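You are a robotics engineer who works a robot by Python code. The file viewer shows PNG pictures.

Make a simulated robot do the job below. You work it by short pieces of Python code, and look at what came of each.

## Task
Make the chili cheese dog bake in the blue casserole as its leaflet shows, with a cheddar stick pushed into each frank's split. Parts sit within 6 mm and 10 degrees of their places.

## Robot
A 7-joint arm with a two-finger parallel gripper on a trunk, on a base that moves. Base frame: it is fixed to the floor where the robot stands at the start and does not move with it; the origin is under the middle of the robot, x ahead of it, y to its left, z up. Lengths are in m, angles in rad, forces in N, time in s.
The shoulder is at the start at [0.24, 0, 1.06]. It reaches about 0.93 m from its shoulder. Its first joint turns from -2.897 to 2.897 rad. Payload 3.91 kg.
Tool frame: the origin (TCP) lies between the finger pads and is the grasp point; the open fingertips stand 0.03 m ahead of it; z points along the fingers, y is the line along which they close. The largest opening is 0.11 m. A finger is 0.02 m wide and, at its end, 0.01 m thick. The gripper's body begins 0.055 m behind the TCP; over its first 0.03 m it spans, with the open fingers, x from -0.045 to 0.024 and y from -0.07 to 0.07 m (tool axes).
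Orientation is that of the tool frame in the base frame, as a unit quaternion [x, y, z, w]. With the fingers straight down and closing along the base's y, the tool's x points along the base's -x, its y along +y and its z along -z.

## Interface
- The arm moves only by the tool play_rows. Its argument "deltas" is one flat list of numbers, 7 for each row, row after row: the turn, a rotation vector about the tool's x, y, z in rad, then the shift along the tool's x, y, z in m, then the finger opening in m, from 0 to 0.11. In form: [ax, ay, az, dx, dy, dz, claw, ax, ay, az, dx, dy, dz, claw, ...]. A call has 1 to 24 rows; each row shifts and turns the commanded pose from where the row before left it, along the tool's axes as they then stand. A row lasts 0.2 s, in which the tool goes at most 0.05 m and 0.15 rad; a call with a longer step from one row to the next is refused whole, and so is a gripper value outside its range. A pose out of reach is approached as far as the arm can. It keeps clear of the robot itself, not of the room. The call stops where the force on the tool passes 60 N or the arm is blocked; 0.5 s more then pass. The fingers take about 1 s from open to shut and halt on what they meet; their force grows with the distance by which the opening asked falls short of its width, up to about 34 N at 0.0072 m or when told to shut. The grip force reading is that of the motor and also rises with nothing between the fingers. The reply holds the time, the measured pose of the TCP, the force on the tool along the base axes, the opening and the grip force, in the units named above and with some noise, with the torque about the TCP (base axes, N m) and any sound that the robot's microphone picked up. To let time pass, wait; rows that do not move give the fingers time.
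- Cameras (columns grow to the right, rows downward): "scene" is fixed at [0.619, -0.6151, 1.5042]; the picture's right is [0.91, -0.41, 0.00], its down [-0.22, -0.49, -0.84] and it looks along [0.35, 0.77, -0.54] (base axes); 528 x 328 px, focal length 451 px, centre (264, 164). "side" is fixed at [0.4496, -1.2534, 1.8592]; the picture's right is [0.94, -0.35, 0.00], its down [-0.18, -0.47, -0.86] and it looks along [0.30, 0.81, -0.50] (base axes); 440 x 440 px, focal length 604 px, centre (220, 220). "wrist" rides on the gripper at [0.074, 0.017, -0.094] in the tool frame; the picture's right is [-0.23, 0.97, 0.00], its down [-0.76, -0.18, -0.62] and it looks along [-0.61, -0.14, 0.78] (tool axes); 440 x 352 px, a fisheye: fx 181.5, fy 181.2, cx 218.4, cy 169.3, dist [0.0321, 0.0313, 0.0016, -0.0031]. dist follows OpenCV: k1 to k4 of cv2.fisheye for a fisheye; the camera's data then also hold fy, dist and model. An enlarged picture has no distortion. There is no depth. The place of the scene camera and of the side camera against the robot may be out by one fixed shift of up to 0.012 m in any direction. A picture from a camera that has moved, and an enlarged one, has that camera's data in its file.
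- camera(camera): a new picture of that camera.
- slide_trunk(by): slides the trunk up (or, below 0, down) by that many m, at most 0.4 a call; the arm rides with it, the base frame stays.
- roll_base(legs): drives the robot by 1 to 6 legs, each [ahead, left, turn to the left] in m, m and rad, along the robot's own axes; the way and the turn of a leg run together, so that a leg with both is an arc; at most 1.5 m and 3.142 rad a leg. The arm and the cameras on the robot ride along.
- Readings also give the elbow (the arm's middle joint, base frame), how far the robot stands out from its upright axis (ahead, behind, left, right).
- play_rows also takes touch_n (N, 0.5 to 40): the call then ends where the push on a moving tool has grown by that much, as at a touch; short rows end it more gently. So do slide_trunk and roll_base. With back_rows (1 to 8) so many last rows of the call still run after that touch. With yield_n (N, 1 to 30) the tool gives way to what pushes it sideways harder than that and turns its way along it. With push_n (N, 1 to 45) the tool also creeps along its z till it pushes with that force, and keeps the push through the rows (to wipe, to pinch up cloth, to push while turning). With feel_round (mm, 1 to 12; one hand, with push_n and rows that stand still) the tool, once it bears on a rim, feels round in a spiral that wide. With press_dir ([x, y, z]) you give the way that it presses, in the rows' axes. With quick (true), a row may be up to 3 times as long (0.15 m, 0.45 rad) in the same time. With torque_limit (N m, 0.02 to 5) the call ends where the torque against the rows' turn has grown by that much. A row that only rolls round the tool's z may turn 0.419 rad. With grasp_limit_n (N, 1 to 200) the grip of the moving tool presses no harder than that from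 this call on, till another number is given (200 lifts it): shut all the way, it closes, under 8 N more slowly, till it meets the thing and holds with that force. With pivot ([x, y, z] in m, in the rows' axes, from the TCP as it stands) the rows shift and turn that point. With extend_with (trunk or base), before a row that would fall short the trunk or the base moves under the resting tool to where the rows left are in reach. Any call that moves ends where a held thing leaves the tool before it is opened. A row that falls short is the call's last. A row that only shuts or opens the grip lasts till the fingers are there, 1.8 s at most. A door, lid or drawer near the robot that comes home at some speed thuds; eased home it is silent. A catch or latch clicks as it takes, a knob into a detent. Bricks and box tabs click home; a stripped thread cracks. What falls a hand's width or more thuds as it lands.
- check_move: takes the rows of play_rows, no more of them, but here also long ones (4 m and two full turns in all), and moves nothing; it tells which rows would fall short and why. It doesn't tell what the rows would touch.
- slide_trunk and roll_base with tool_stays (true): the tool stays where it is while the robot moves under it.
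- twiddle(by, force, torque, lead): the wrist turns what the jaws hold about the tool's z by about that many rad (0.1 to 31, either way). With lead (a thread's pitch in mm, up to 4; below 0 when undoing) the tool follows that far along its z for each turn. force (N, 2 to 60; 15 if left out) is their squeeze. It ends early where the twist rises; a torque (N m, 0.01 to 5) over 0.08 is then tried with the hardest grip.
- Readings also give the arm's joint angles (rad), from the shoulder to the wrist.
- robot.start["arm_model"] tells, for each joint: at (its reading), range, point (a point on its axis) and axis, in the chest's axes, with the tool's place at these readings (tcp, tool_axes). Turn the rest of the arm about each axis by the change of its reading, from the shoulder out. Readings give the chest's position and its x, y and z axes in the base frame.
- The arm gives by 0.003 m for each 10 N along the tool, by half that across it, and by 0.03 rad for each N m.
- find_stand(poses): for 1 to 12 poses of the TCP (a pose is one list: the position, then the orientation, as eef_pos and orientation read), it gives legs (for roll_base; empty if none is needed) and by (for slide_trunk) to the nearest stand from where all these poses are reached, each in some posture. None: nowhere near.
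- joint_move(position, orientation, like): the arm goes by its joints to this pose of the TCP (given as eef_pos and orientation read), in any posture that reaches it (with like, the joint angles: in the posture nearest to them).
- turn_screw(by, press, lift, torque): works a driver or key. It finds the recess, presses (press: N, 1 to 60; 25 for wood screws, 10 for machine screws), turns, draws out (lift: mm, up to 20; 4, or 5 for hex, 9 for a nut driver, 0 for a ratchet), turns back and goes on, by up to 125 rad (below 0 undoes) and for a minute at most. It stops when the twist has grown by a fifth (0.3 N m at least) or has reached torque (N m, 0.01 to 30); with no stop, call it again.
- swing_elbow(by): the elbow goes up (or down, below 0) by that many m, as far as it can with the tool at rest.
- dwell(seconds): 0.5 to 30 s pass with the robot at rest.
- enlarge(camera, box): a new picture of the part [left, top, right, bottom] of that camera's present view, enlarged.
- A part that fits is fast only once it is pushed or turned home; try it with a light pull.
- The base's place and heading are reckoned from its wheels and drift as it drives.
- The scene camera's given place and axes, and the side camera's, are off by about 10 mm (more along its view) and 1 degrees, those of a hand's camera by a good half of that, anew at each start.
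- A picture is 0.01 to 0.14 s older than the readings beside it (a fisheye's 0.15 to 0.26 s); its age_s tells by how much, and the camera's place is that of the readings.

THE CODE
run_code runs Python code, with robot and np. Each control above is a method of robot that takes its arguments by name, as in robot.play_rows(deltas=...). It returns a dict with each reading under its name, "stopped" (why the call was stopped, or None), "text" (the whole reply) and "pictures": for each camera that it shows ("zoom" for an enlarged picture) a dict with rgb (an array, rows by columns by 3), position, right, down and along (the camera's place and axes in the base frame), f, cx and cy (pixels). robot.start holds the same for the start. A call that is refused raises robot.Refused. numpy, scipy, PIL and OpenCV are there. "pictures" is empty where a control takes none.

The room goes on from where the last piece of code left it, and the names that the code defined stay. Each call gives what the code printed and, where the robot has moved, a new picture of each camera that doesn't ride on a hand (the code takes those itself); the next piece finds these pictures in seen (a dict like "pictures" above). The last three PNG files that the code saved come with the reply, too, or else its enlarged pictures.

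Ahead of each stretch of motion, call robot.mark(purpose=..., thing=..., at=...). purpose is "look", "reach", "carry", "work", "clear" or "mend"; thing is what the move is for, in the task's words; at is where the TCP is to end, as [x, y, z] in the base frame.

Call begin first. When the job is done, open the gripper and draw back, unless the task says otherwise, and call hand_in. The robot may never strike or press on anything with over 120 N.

Request:
begin()

```text
The code runs in /workdir/runs/start0.
time_s: 0.0
eef_pos: [0.5339, -0.053, 1.1584]
orientation: [0.0, 1.0, 0.0, 0.0]
force: [-0.2, 0.3, 0.1]
torque: [0.01, -0.02, 0.01]
grip_width: 0.1099
gripper_force: 0.0
joint angles: [1.292, 1.871, -0.819, 2.08, 2.26, -2.011, 1.068]
elbow: [0.3564, -0.3185, 1.1876]
trunk travel left (down, up): [-0.575, 0.107]
robot x, y, heading: [0.0015, 0.0005, 0.001]
stands out: [0.583, 0.34, 0.34, 0.383]
chest position: [0.1396, -0.0003, 1.0599]
chest axes: [[1.0, 0.0, 0.0], [0.0, 1.0, 0.0], [0.0, 0.0, 1.0]]
at 0 s; pictures: scene, side
```

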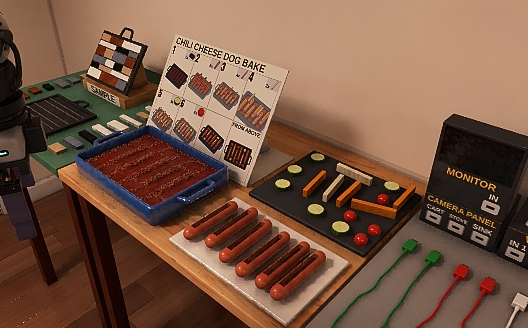

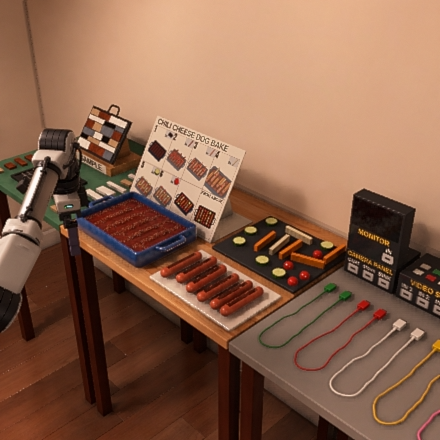

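```python
from PIL import Image
print(robot.start.keys())
print(robot.start['text'])
print(robot.start['arm_model'])
def save(p,name,scale=1):
    im=Image.fromarray(p['rgb'].astype(np.uint8))
    if scale!=1: im=im.resize((int(im.width*scale),int(im.height*scale)),Image.LANCZOS)
    im.save(name)
r=robot.enlarge(camera='scene',box=[140,25,300,190])
print(r['text']); p=r['pictures']['zoom']; print({k:v for k,v in p.items() if k!='rgb'},p['rgb'].shape)
save(p,'leaf.png',2)
```

```text
dict_keys(['stopped', 'text', 'time_s', 'eef_pos', 'orientation', 'force', 'torque', 'grip_width', 'gripper_force', 'joint angles', 'elbow', 'trunk travel left (down, up)', 'robot x, y, heading', 'stands out', 'chest position', 'chest axes', 'pictures', 'arm_model'])
time_s: 0.0
eef_pos: [0.5339, -0.053, 1.1584]
orientation: [0.0, 1.0, 0.0, 0.0]
force: [-0.2, 0.3, 0.1]
torque: [0.01, -0.02, 0.01]
grip_width: 0.1099
gripper_force: 0.0
joint angles: [1.292, 1.871, -0.819, 2.08, 2.26, -2.011, 1.068]
elbow: [0.3564, -0.3185, 1.1876]
trunk travel left (down, up): [-0.575, 0.107]
robot x, y, heading: [0.0015, 0.0005, 0.001]
stands out: [0.583, 0.34, 0.34, 0.383]
chest position: [0.1396, -0.0003, 1.0599]
chest axes: [[1.0, 0.0, 0.0], [0.0, 1.0, 0.0], [0.0, 0.0, 1.0]]
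{'at': [1.29154, 1.87029, -0.81873, 2.08096, 2.2609, -2.0101, 1.06849], 'range': [[-2.86234, 2.86234], [-1.15192, 2.16421], [-2.56563, 2.56563], [0.03491, 2.56563], [-2.86234, 2.86234], [-2.00713, 2.00713], [-3.00197, 3.00197]], 'point': [[0.1, 0.0, 0.1], [0.1, 0.0, 0.0], [0.1284, -0.0992, 0.0319], [0.2176, -0.3167, 0.1292], [0.287, -0.2468, 0.1986], [0.3937, -0.0526, 0.3028], [0.3937, -0.0526, 0.2328]], 'axis': [[0.0, 0.0, -1.0], [-0.9613, -0.2756, 0.0], [0.2634, -0.9185, 0.295], [-0.7161, 0.0188, 0.6978], [0.4356, 0.7932, 0.4256], [0.8765, -0.4814, 0.0002], [0.0004, 0.0002, -1.0]], 'slides': [False, False, False, False, False, False, False], 'tcp': [0.3937, -0.0526, 0.0978], 'tool_axes': [[-1.0, 0.0, -0.0004], [0.0, 1.0, 0.0002], [0.0004, 0.0002, -1.0]]}
1.99 times; it has an f, cx and cy of its own
{'position': array([ 0.619 , -0.6151,  1.5042]), 'right': array([ 0.9107, -0.413 ,  0.    ]), 'down': array([-0.2224, -0.4904, -0.8427]), 'along': array([ 0.348 ,  0.7674, -0.5385]), 'f': 895.7, 'cx': 351.5, 'cy': 276.3, 'age_s': 0.072} (328, 528, 3)
at 0 s; pictures: leaf.png
```

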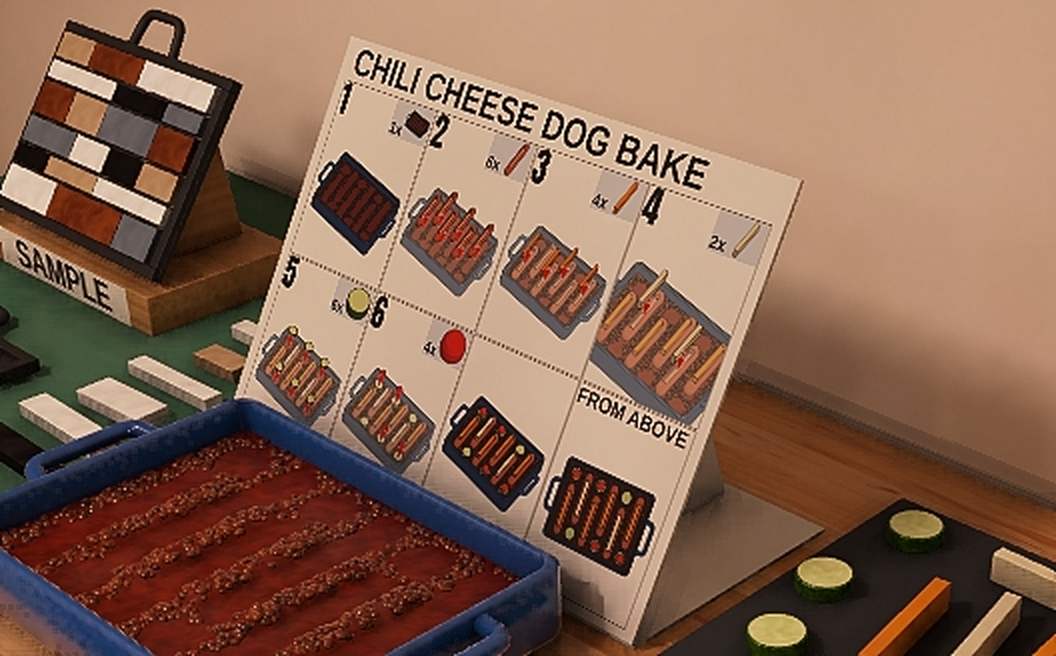

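```python
def zoom(cam,box,name=None,scale=2):
    r=robot.enlarge(camera=cam,box=box); p=r['pictures']['zoom']
    if name: save(p,name,scale)
    return p
a=zoom('scene',[210,130,265,178],'a.png',2)
b=zoom('scene',[185,115,240,163],'b.png',2)
c=zoom('scene',[150,85,210,140],'c.png',2)
print(a['f'])
```

```text
3079.0
at 0 s; pictures: a.png, b.png, c.png
```

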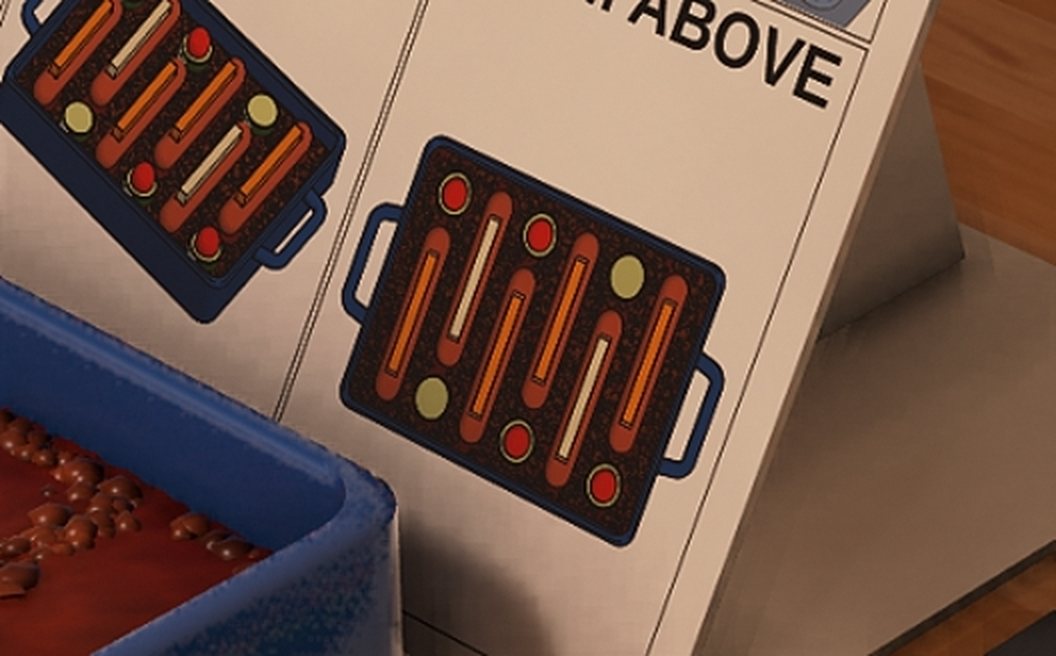

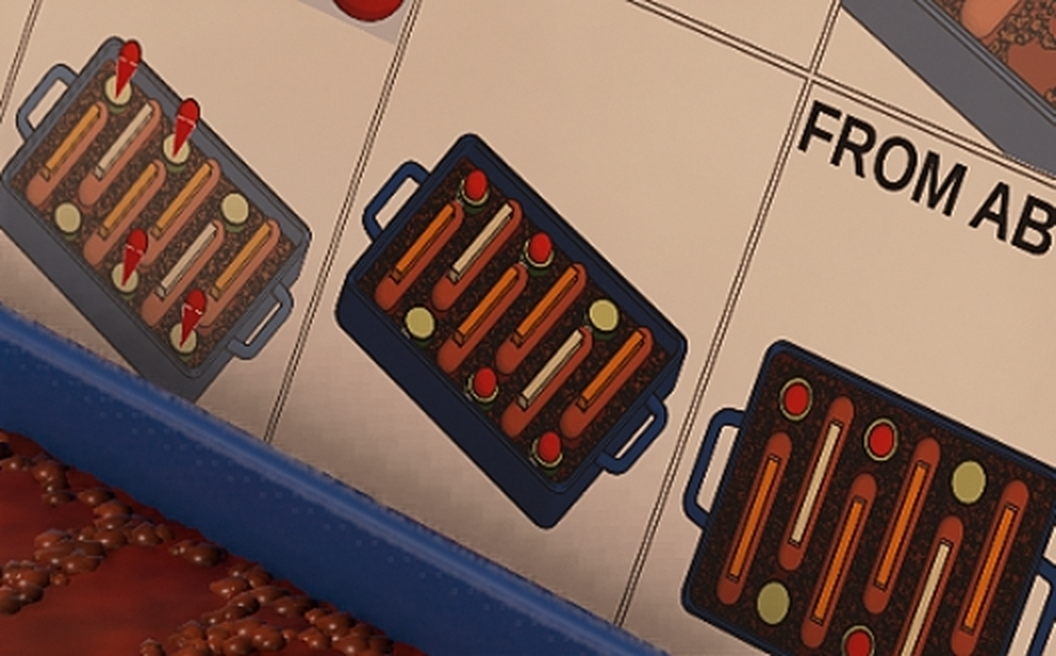

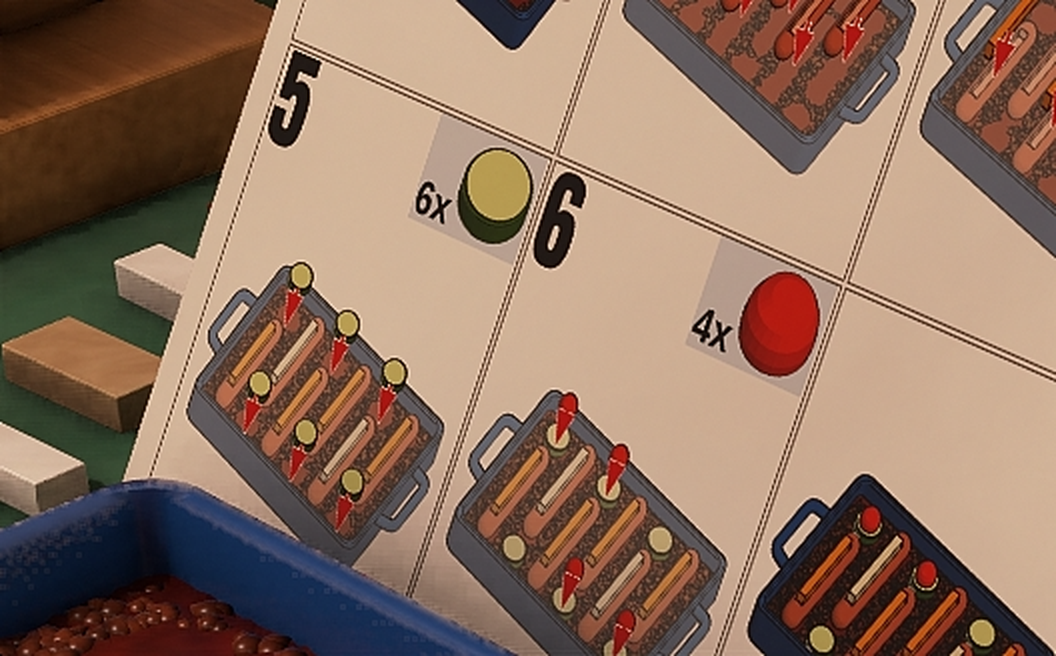

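```python
a=zoom('scene',[160,42,225,105],'a.png',2)
b=zoom('scene',[210,60,290,135],'b.png',2)
c=zoom('scene',[65,115,245,230],'c.png',2)
```

```text
at 0 s; pictures: a.png, b.png, c.png
```

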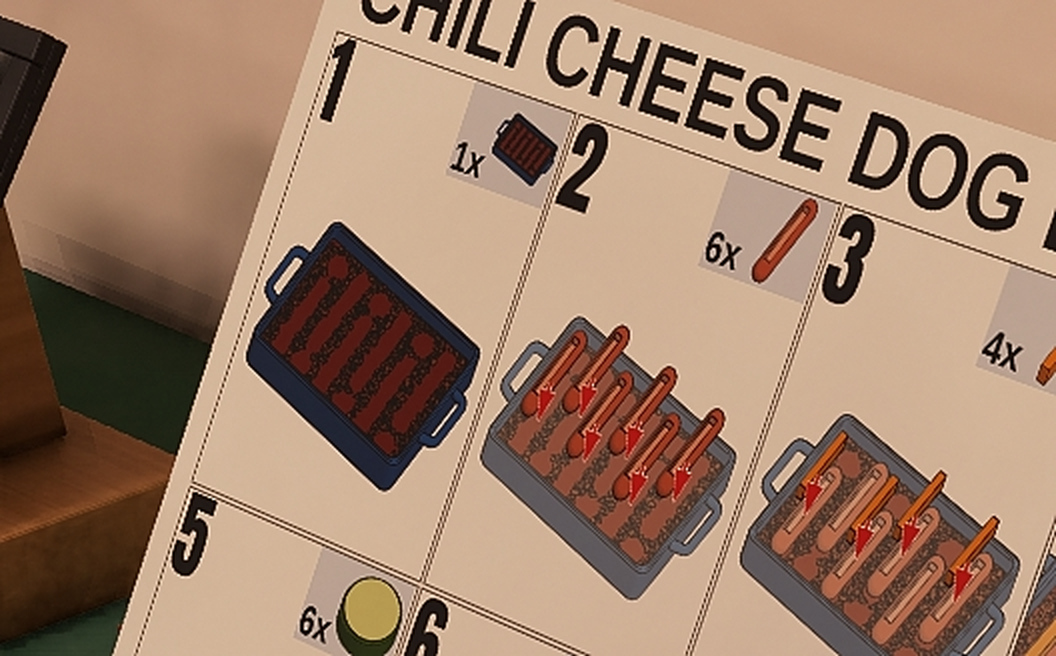

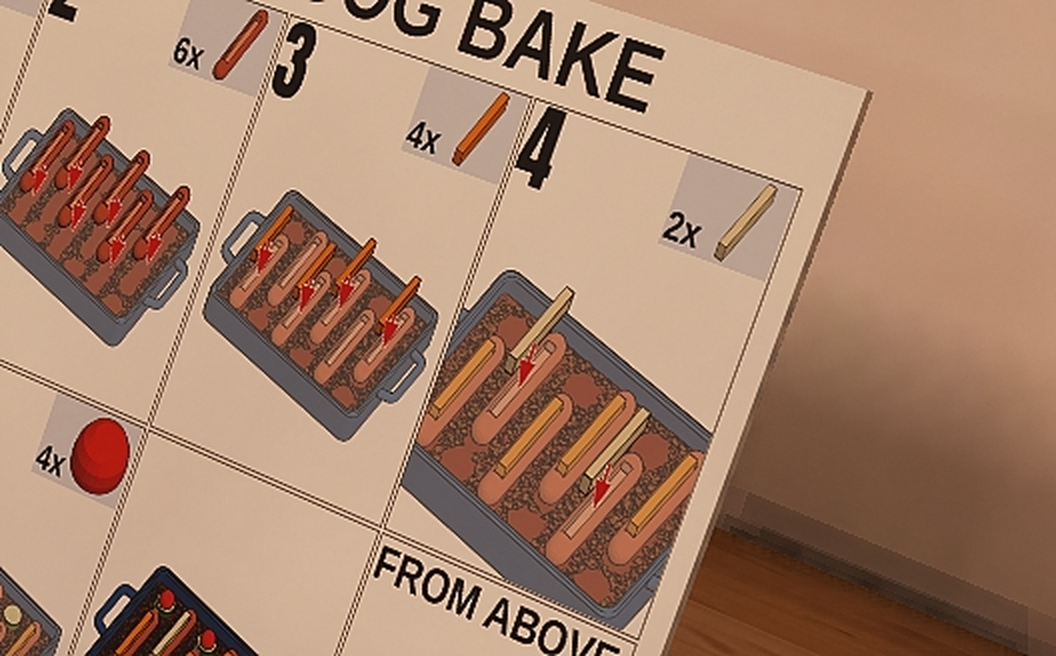

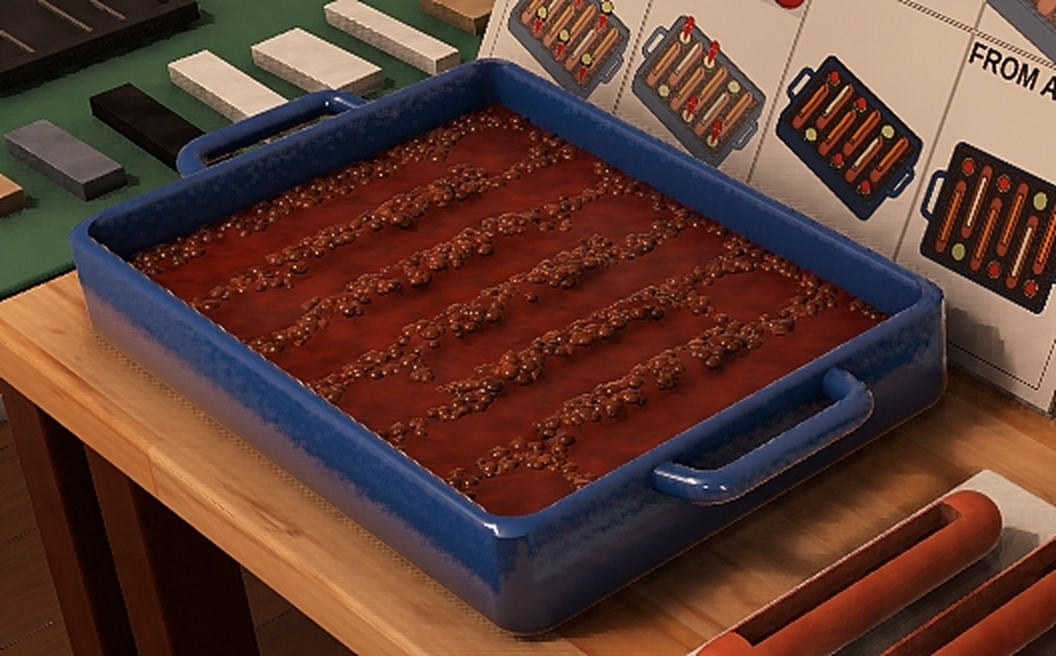

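```python
a=zoom('scene',[165,190,355,328],'a.png',2)
b=zoom('scene',[245,140,425,262],'b.png',2)
r=robot.camera(camera='wrist'); w0=r['pictures']['wrist']; save(w0,'c.png',2); print({k:v for k,v in w0.items() if k!='rgb'})
```

```text
{'position': array([ 0.4601, -0.035 ,  1.2523]), 'right': array([ 2.269e-01,  9.740e-01, -7.000e-04]), 'down': array([ 0.7621, -0.1771,  0.6228]), 'along': array([ 0.6065, -0.1419, -0.7824]), 'f': 181.5, 'cx': 218.4, 'cy': 169.3, 'fy': 181.2, 'dist': array([ 0.0321,  0.0313,  0.0016, -0.0031]), 'model': 'fisheye', 'age_s': 0.164}
at 0 s; pictures: a.png, b.png, c.png
```

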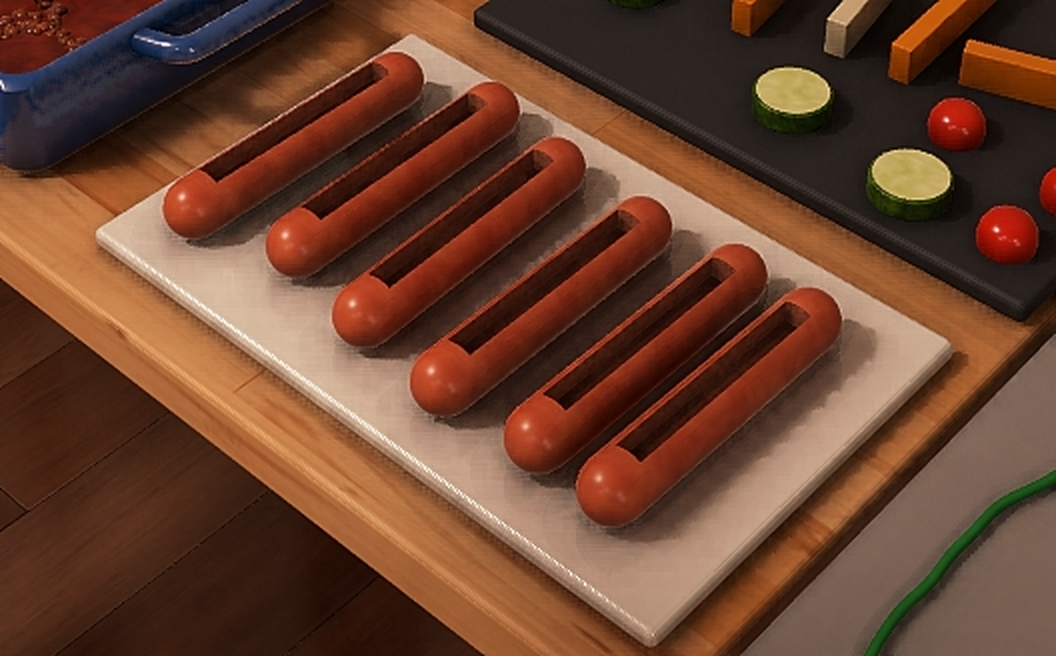

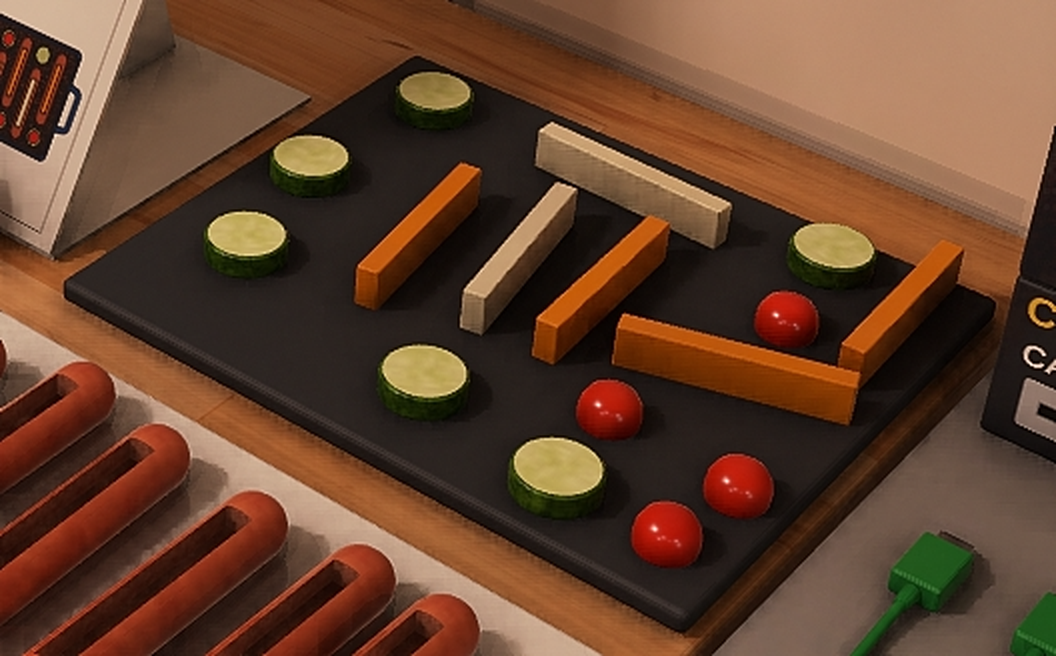

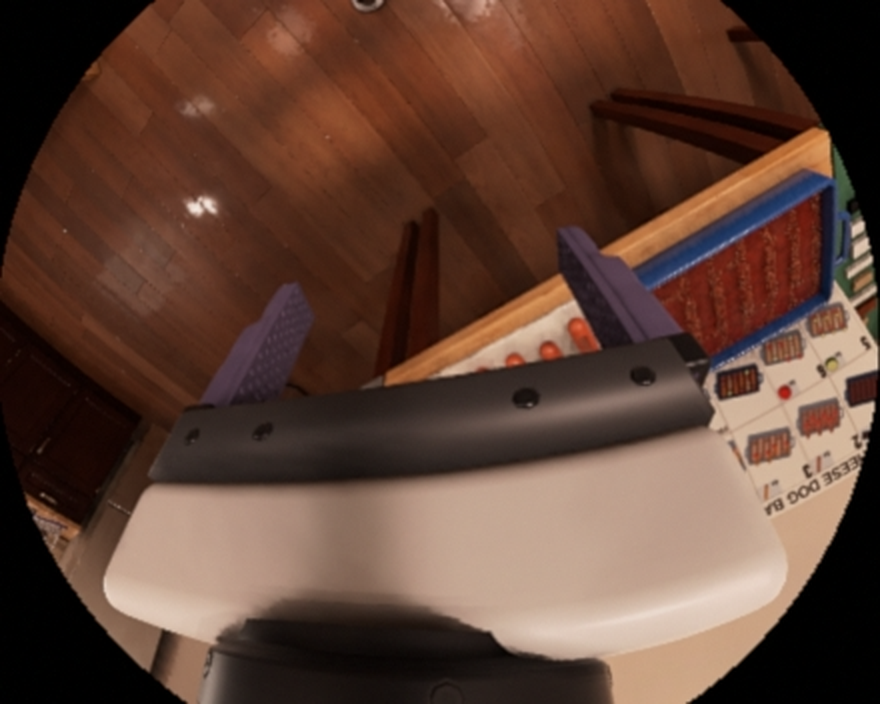

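```python
import cv2, pickle
def mosaic(cam,box,S=6):
    base=robot.camera(camera=cam)['pictures'][cam]
    H,W=base['rgb'].shape[:2]
    tw,th=W/S,H/S
    l,t,r,b=box
    F=base['f']*S
    out=np.zeros((int((b-t)*S),int((r-l)*S),3),np.float32); wt=np.zeros(out.shape[:2],np.float32)
    CX=(base['cx']-l)*S; CY=(base['cy']-t)*S
    nx=max(1,int(np.ceil((r-l-2)/(tw-2)))); ny=max(1,int(np.ceil((b-t-2)/(th-2))))
    for x in np.linspace(l,r-tw,nx):
        for y in np.linspace(t,b-th,ny):
            x0=min(max(x,0),W-tw); y0=min(max(y,0),H-th)
            p=robot.enlarge(camera=cam,box=[float(x0),float(y0),float(x0+tw),float(y0+th)])['pictures']['zoom']
            s=F/p['f']
            M=np.array([[s,0,CX-s*p['cx']+0.5*s-0.5],[0,s,CY-s*p['cy']+0.5*s-0.5]])
            w=np.zeros(p['rgb'].shape[:2],np.float32); w[1:-1,1:-1]=1
            ww=cv2.warpAffine(w,M,(out.shape[1],out.shape[0]))
            out+=cv2.warpAffine(p['rgb'].astype(np.float32),M,(out.shape[1],out.shape[0]),flags=cv2.INTER_CUBIC)*ww[...,None]; wt+=ww
    out/=np.maximum(wt,1e-3)[...,None]
    d={k:base[k] for k in ('position','right','down','along')}
    d.update(rgb=np.clip(out,0,255).astype(np.uint8),f=F,cx=CX,cy=CY,cam=cam)
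    return d
print({k:v for k,v in robot.start['pictures']['scene'].items() if k!='rgb'})
print({k:v for k,v in robot.start['pictures']['side'].items() if k!='rgb'})
M0=mosaic('scene',[0,20,440,328]); D0=mosaic('side',[30,100,360,350])
save(M0,'M0.png'); save(D0,'D0.png')
print(M0['rgb'].shape,D0['rgb'].shape)
```

```text
{'position': array([ 0.619 , -0.6151,  1.5042]), 'right': array([ 0.9107, -0.413 ,  0.    ]), 'down': array([-0.2224, -0.4904, -0.8427]), 'along': array([ 0.348 ,  0.7674, -0.5385]), 'f': 450.6, 'cx': 264.0, 'cy': 164.0, 'age_s': 0.072}
{'position': array([ 0.4496, -1.2534,  1.8592]), 'right': array([ 0.9368, -0.35  ,  0.    ]), 'down': array([-0.1764, -0.4721, -0.8637]), 'along': array([ 0.3023,  0.8091, -0.504 ]), 'f': 604.4, 'cx': 220.0, 'cy': 220.0, 'age_s': 0.093}
(1848, 2640, 3) (1500, 1980, 3)
at 0 s; pictures: D0.png
```

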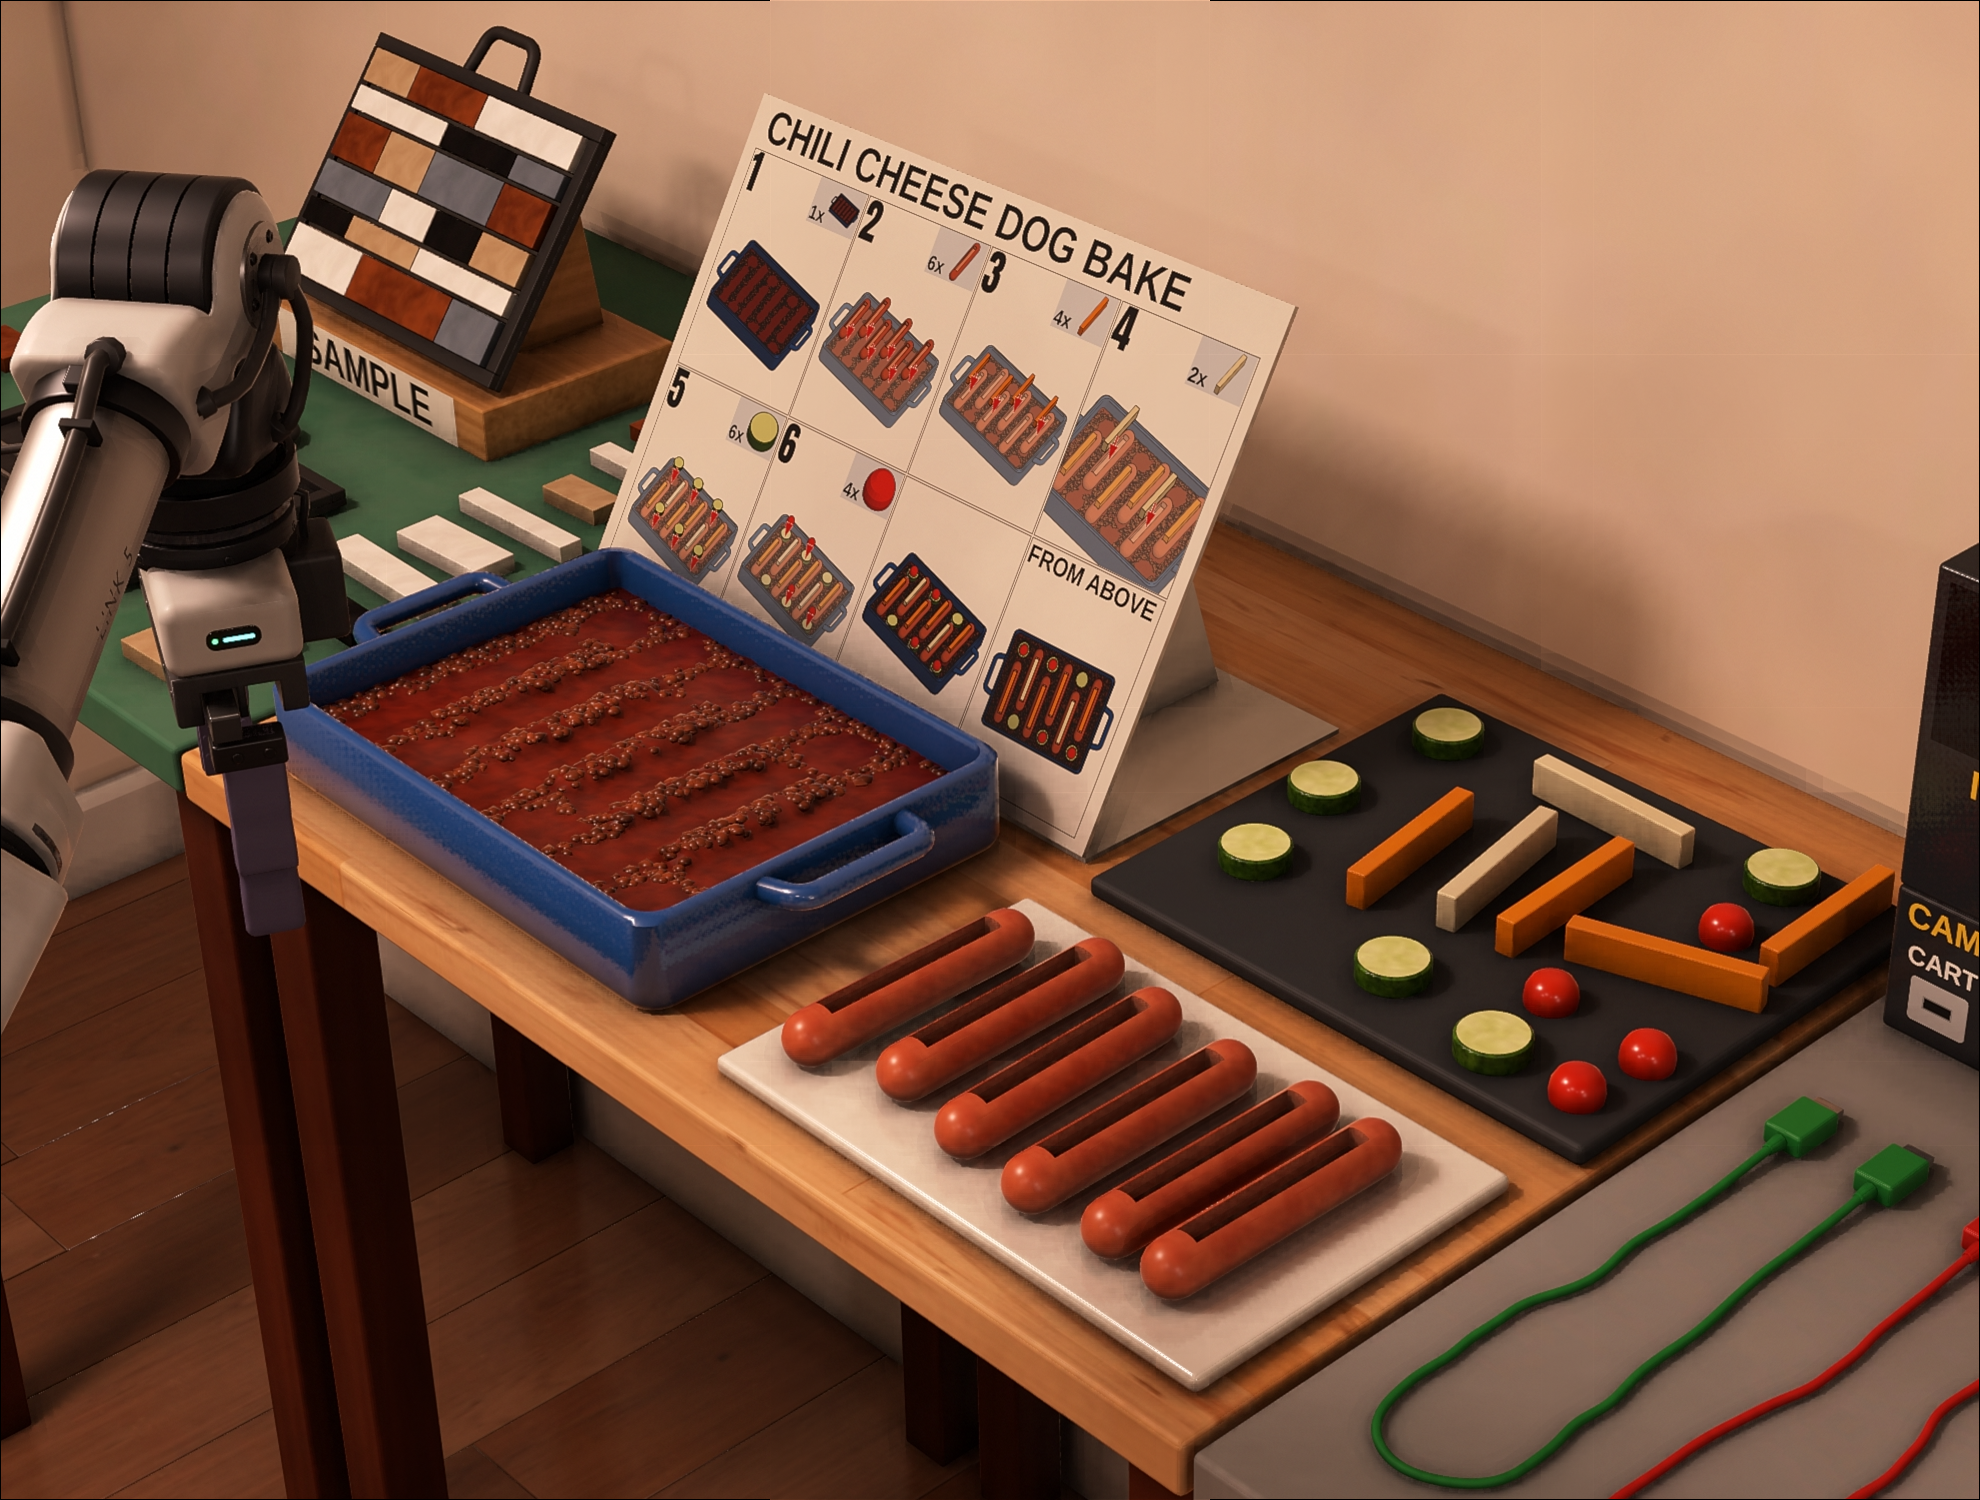

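View /workdir/runs/start0/M0.png

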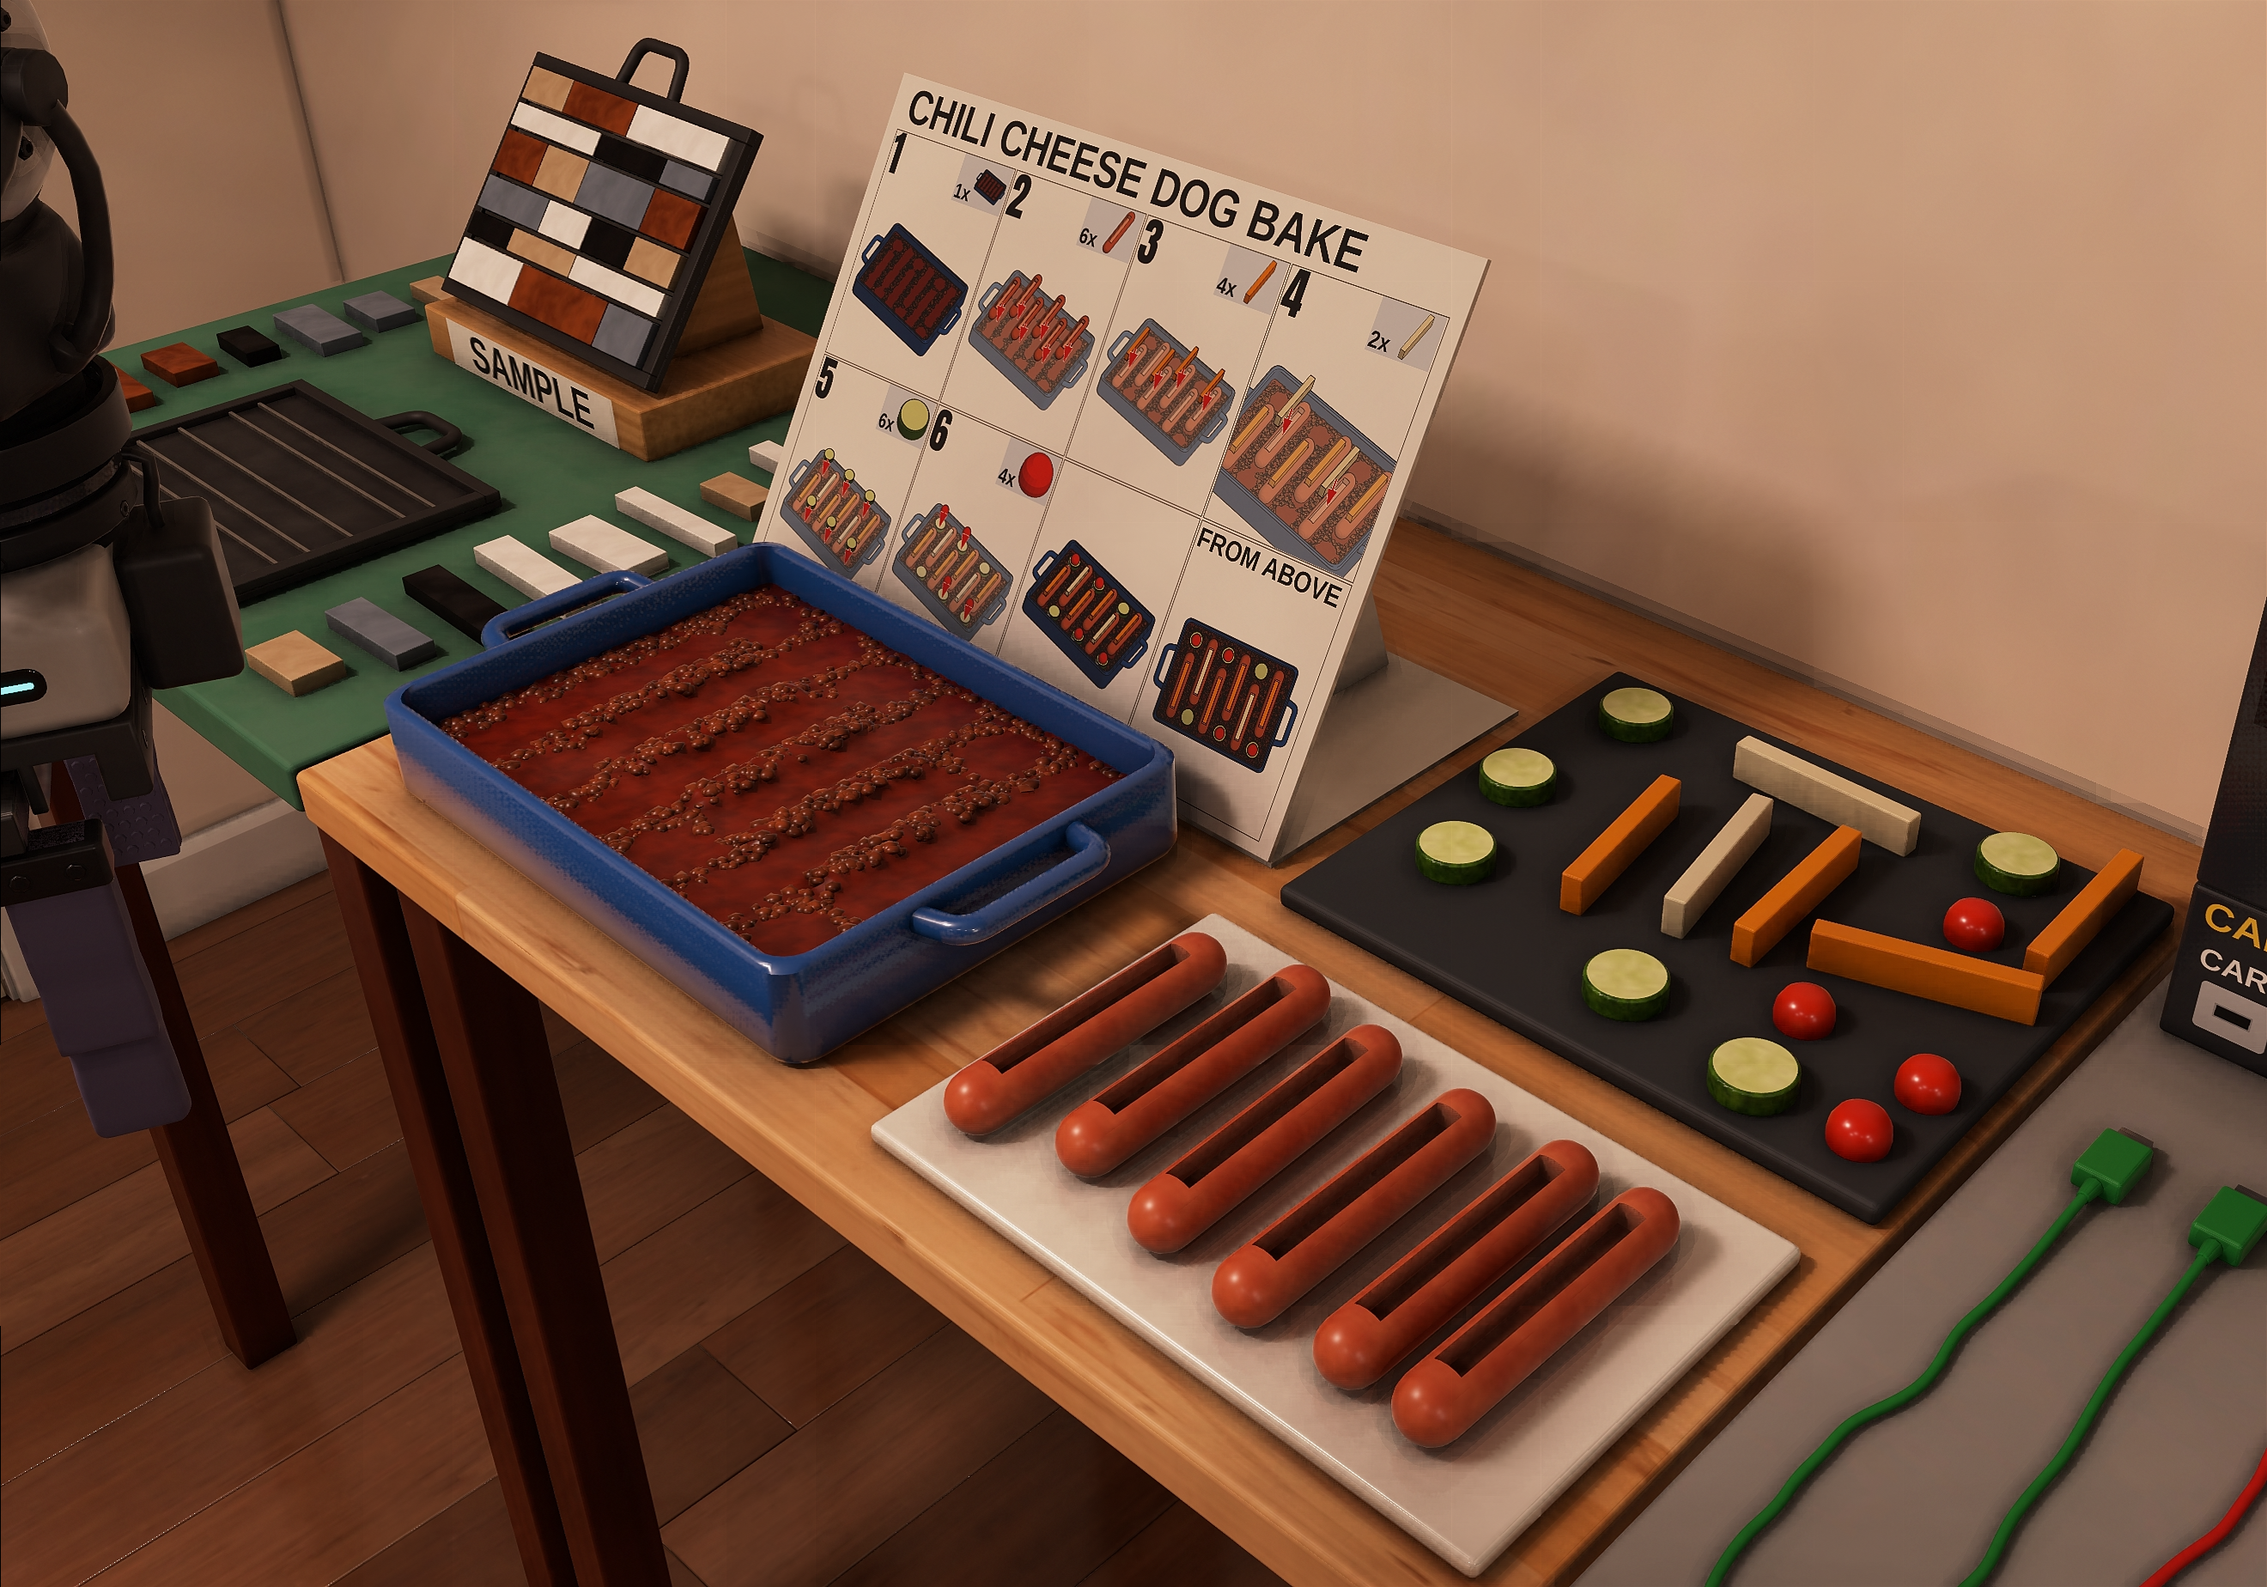

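```python
W1=zoom('wrist',[310,70,440,200],'a.png',2); print({k:v for k,v in W1.items() if k!='rgb'},W1['rgb'].shape)
W2=zoom('wrist',[340,150,440,265],'b.png',2); print({k:v for k,v in W2.items() if k!='rgb'})
W3=zoom('wrist',[180,110,320,200],'c.png',2); print({k:v for k,v in W3.items() if k!='rgb'})
```

```text
{'position': array([ 0.4601, -0.035 ,  1.2523]), 'right': array([ 2.269e-01,  9.740e-01, -7.000e-04]), 'down': array([ 0.7621, -0.1771,  0.6228]), 'along': array([ 0.6065, -0.1419, -0.7824]), 'f': 102.6, 'cx': 219.8, 'cy': 219.8, 'age_s': 0.164} (440, 440, 3)
{'position': array([ 0.4601, -0.035 ,  1.2523]), 'right': array([ 2.269e-01,  9.740e-01, -7.000e-04]), 'down': array([ 0.7621, -0.1771,  0.6228]), 'along': array([ 0.6065, -0.1419, -0.7824]), 'f': 102.6, 'cx': 219.8, 'cy': 219.8, 'age_s': 0.164}
{'position': array([ 0.4601, -0.035 ,  1.2523]), 'right': array([ 2.269e-01,  9.740e-01, -7.000e-04]), 'down': array([ 0.7621, -0.1771,  0.6228]), 'along': array([ 0.6065, -0.1419, -0.7824]), 'f': 511.4, 'cx': 113.2, 'cy': 267.0, 'age_s': 0.164}
at 0 s; pictures: a.png, b.png, c.png
```

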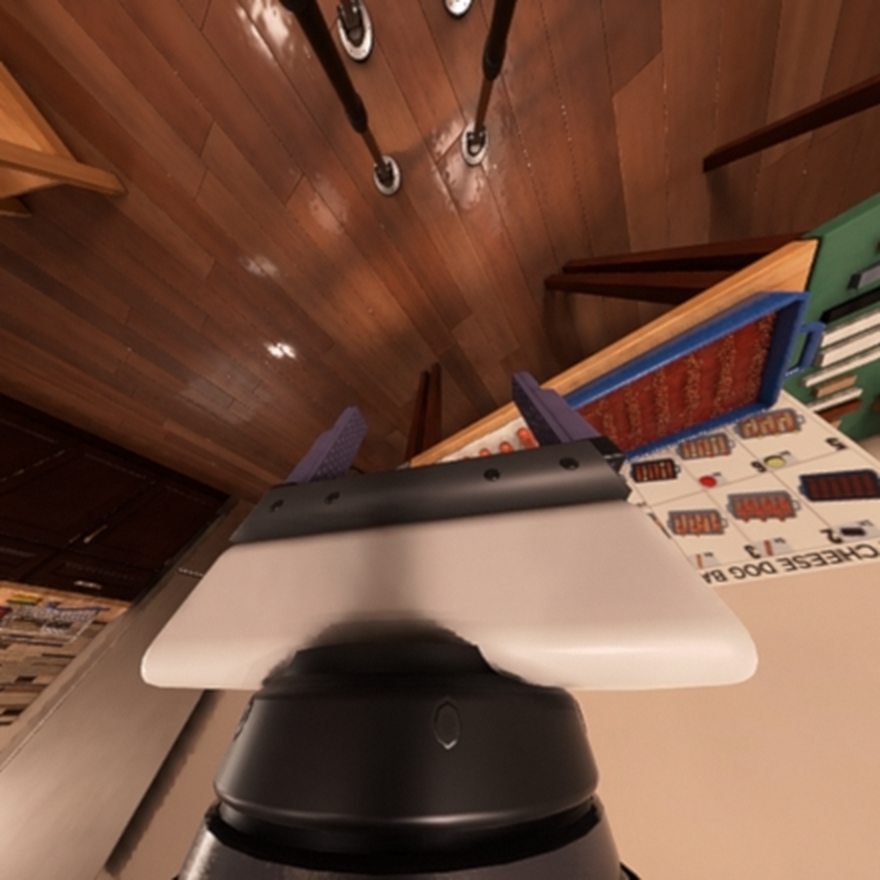

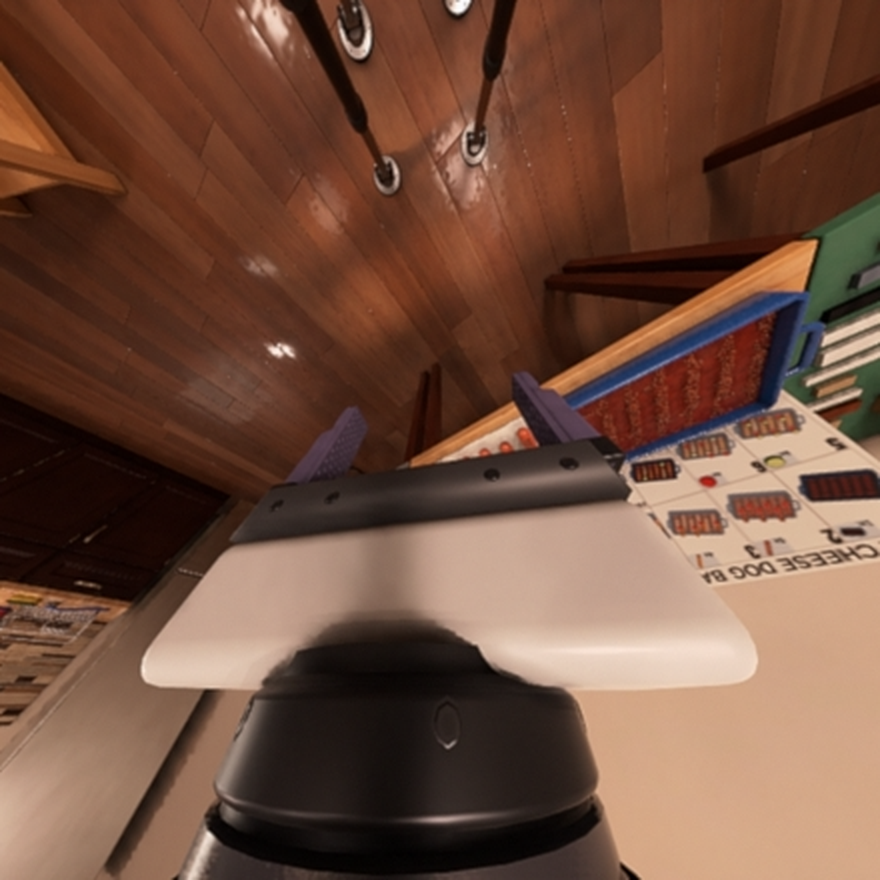

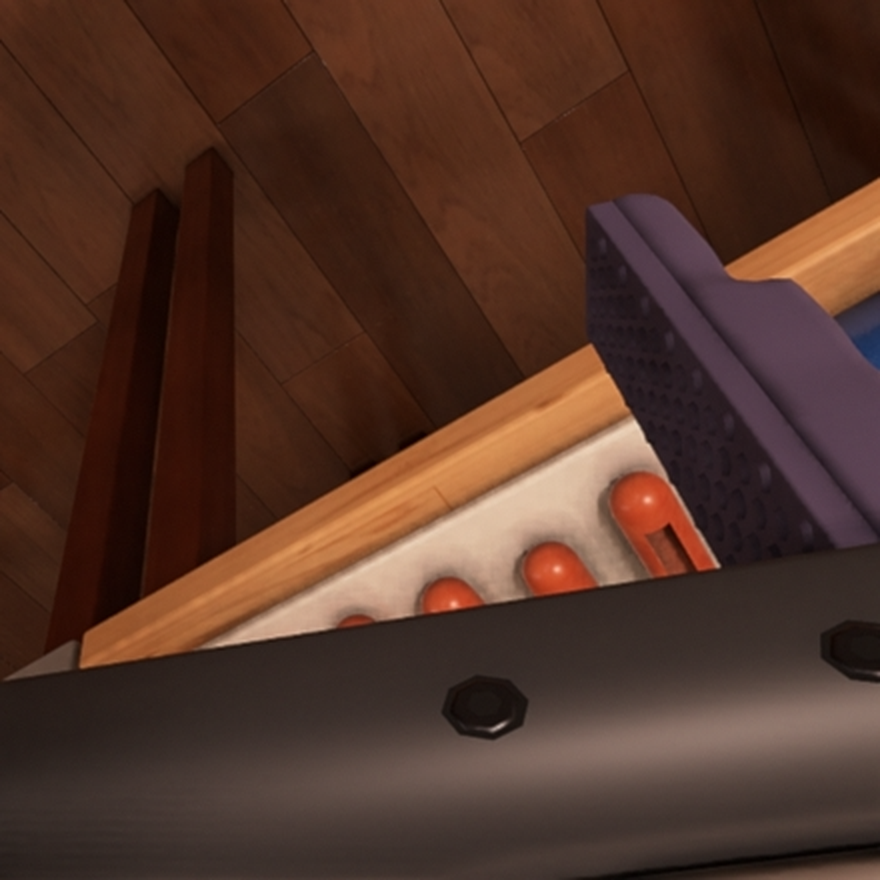

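```python
from scipy.spatial.transform import Rotation as Rot
from scipy.optimize import least_squares
def Rc(p):
    R=np.array([p['right'],p['down'],p['along']],float); u,s,vt=np.linalg.svd(R); return u@vt
def proj(p,X):
    X=np.asarray(X,float); q=(X-p['position'])@Rc(p).T
    return np.stack([p['f']*q[...,0]/q[...,2]+p['cx']-0.5,p['f']*q[...,1]/q[...,2]+p['cy']-0.5],-1)
def ray(p,uv):
    uv=np.asarray(uv,float)
    d=np.stack([(uv[...,0]+0.5-p['cx'])/p['f'],(uv[...,1]+0.5-p['cy'])/p['f'],np.ones(uv.shape[:-1])],-1)@Rc(p)
    return d/np.linalg.norm(d,axis=-1,keepdims=True)
def onz(p,uv,z):
    d=ray(p,uv); return p['position']+d*((z-p['position'][2])/d[...,2])[...,None]
def tri(obs):
    A=np.zeros((3,3)); b=np.zeros(3)
    for p,uv in obs:
        d=ray(p,uv); P=np.eye(3)-np.outer(d,d); A+=P; b+=P@p['position']
    X=np.linalg.solve(A,b)
    return X,[np.linalg.norm(np.cross(X-p['position'],ray(p,uv))) for p,uv in obs]
def fish(p,d):
    q=np.asarray(d)@Rc(p).T; r=np.hypot(q[...,0],q[...,1]); th=np.arctan2(r,q[...,2]); k=p['dist']
    td=th*(1+k[0]*th**2+k[1]*th**4+k[2]*th**6+k[3]*th**8)
    return np.stack([p['f']*td*q[...,0]/r+p['cx'],p['fy']*td*q[...,1]/r+p['cy']],-1)
def wview(target,fov=60,N=1200,up=(1,0,0),tile=48,aspect=1.0):
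    """virtual pinhole view from the wrist camera, stitched from enlarged tiles"""
    r=robot.camera(camera='wrist'); b=r['pictures']['wrist']
    a=np.asarray(target,float)-b['position']; a/=np.linalg.norm(a)
    rt=np.cross(a,np.asarray(up,float)); rt/=np.linalg.norm(rt); dn=np.cross(a,rt)
    H=int(N*aspect)
    V=dict(position=np.array(b['position']),right=rt,down=dn,along=a,f=N/2/np.tan(np.radians(fov/2)),cx=N/2,cy=H/2,cam='wrist',raw=b)
    uv=np.stack(np.meshgrid(np.arange(N),np.arange(H)),-1); d=ray(V,uv); fp=fish(b,d)
    out=cv2.remap(b['rgb'],(fp[...,0]-.5).astype(np.float32),(fp[...,1]-.5).astype(np.float32),cv2.INTER_CUBIC).astype(np.float32)*1e-3; wt=np.full((H,N),1e-3,np.float32)
    st=tile-4; n=0
    for x in np.arange(max(0,fp[...,0].min()-2),min(440,fp[...,0].max()),st):
        for y in np.arange(max(0,fp[...,1].min()-2),min(352,fp[...,1].max()),st):
            x0=min(x,440-tile); y0=min(y,352-tile)
            if not ((fp[::8,::8,0]>x0)&(fp[::8,::8,0]<x0+tile)&(fp[::8,::8,1]>y0)&(fp[::8,::8,1]<y0+tile)).any(): continue
            try: p=robot.enlarge(camera='wrist',box=[float(x0),float(y0),float(x0+tile),float(y0+tile)])['pictures']['zoom']
            except robot.Refused as e: continue
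            if p['f']<200: continue
            n+=1
            q=d@Rc(p).T; ok=q[...,2]>0.05
            mx=np.where(ok,p['f']*q[...,0]/q[...,2]+p['cx']-.5,-9).astype(np.float32); my=np.where(ok,p['f']*q[...,1]/q[...,2]+p['cy']-.5,-9).astype(np.float32)
            h,w=p['rgb'].shape[:2]
            ww=np.clip(np.minimum(np.minimum(mx,w-1-mx),np.minimum(my,h-1-my))-1,0,20)/20
            out+=cv2.remap(p['rgb'],mx,my,cv2.INTER_CUBIC).astype(np.float32)*ww[...,None]; wt+=ww
    V['rgb']=np.clip(out/wt[...,None],0,255).astype(np.uint8); V['ntiles']=n
    return V
k=2640/2296
for nm,m,d in [('plateNL',(883,1140),(718,1058)),('plateNR',(1492,1590),(1195,1380)),('plateFR',(1822,1268),(1507,1180)),('boardL',(1298,903),(1092,882)),('boardF',(1638,681),(1441,695)),('leafTL',(916,74),(765,94)),('leafTR',(1506,262),(1295,306)),('leafBR',(1286,873),(1084,858)),('tab',(303,783),(186,752)),('cuc',(1647,985),(1393,958))]:
    print(nm,*tri([(M0,np.array(m)*k),(D0,d)]))
V0=wview([0.78,0.2,0.98],fov=80,N=1400,up=(0,0,1),tile=36); save(V0,'a.png'); print(V0['ntiles'])
```

```text
plateNL [0.72595573 0.03446765 0.92944211] [np.float64(0.007022601047265419), np.float64(0.007022601047265483)]
plateNR [ 0.8643073  -0.18395229  0.87257157] [np.float64(0.00912288477333792), np.float64(0.009122884773337812)]
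plateFR [ 1.0593001  -0.07990942  0.84423316] [np.float64(0.008801023712833766), np.float64(0.008801023712833582)]
boardL [0.9672168  0.22499722 0.84323564] [np.float64(0.009361473438433712), np.float64(0.009361473438433823)]
boardF [1.27141549 0.43718128 0.77719464] [np.float64(0.0062337408050126735), np.float64(0.006233740805012692)]
leafTL [0.92959526 0.66530489 1.12282452] [np.float64(0.008568333724928209), np.float64(0.00856833372492841)]
leafTR [1.17247593 0.43868358 1.05108448] [np.float64(0.0010941759608770036), np.float64(0.0010941759608770975)]
leafBR [0.9781465  0.26745625 0.83002883] [np.float64(0.00925662497940893), np.float64(0.009256624979408877)]
tab [0.54680271 0.34950733 0.94504512] [np.float64(0.00035481085427993417), np.float64(0.0003548108542800927)]
cuc [1.08866391 0.10962421 0.8386656 ] [np.float64(0.007899658465315195), np.float64(0.007899658465314973)]
83
at 0 s; pictures: a.png
```

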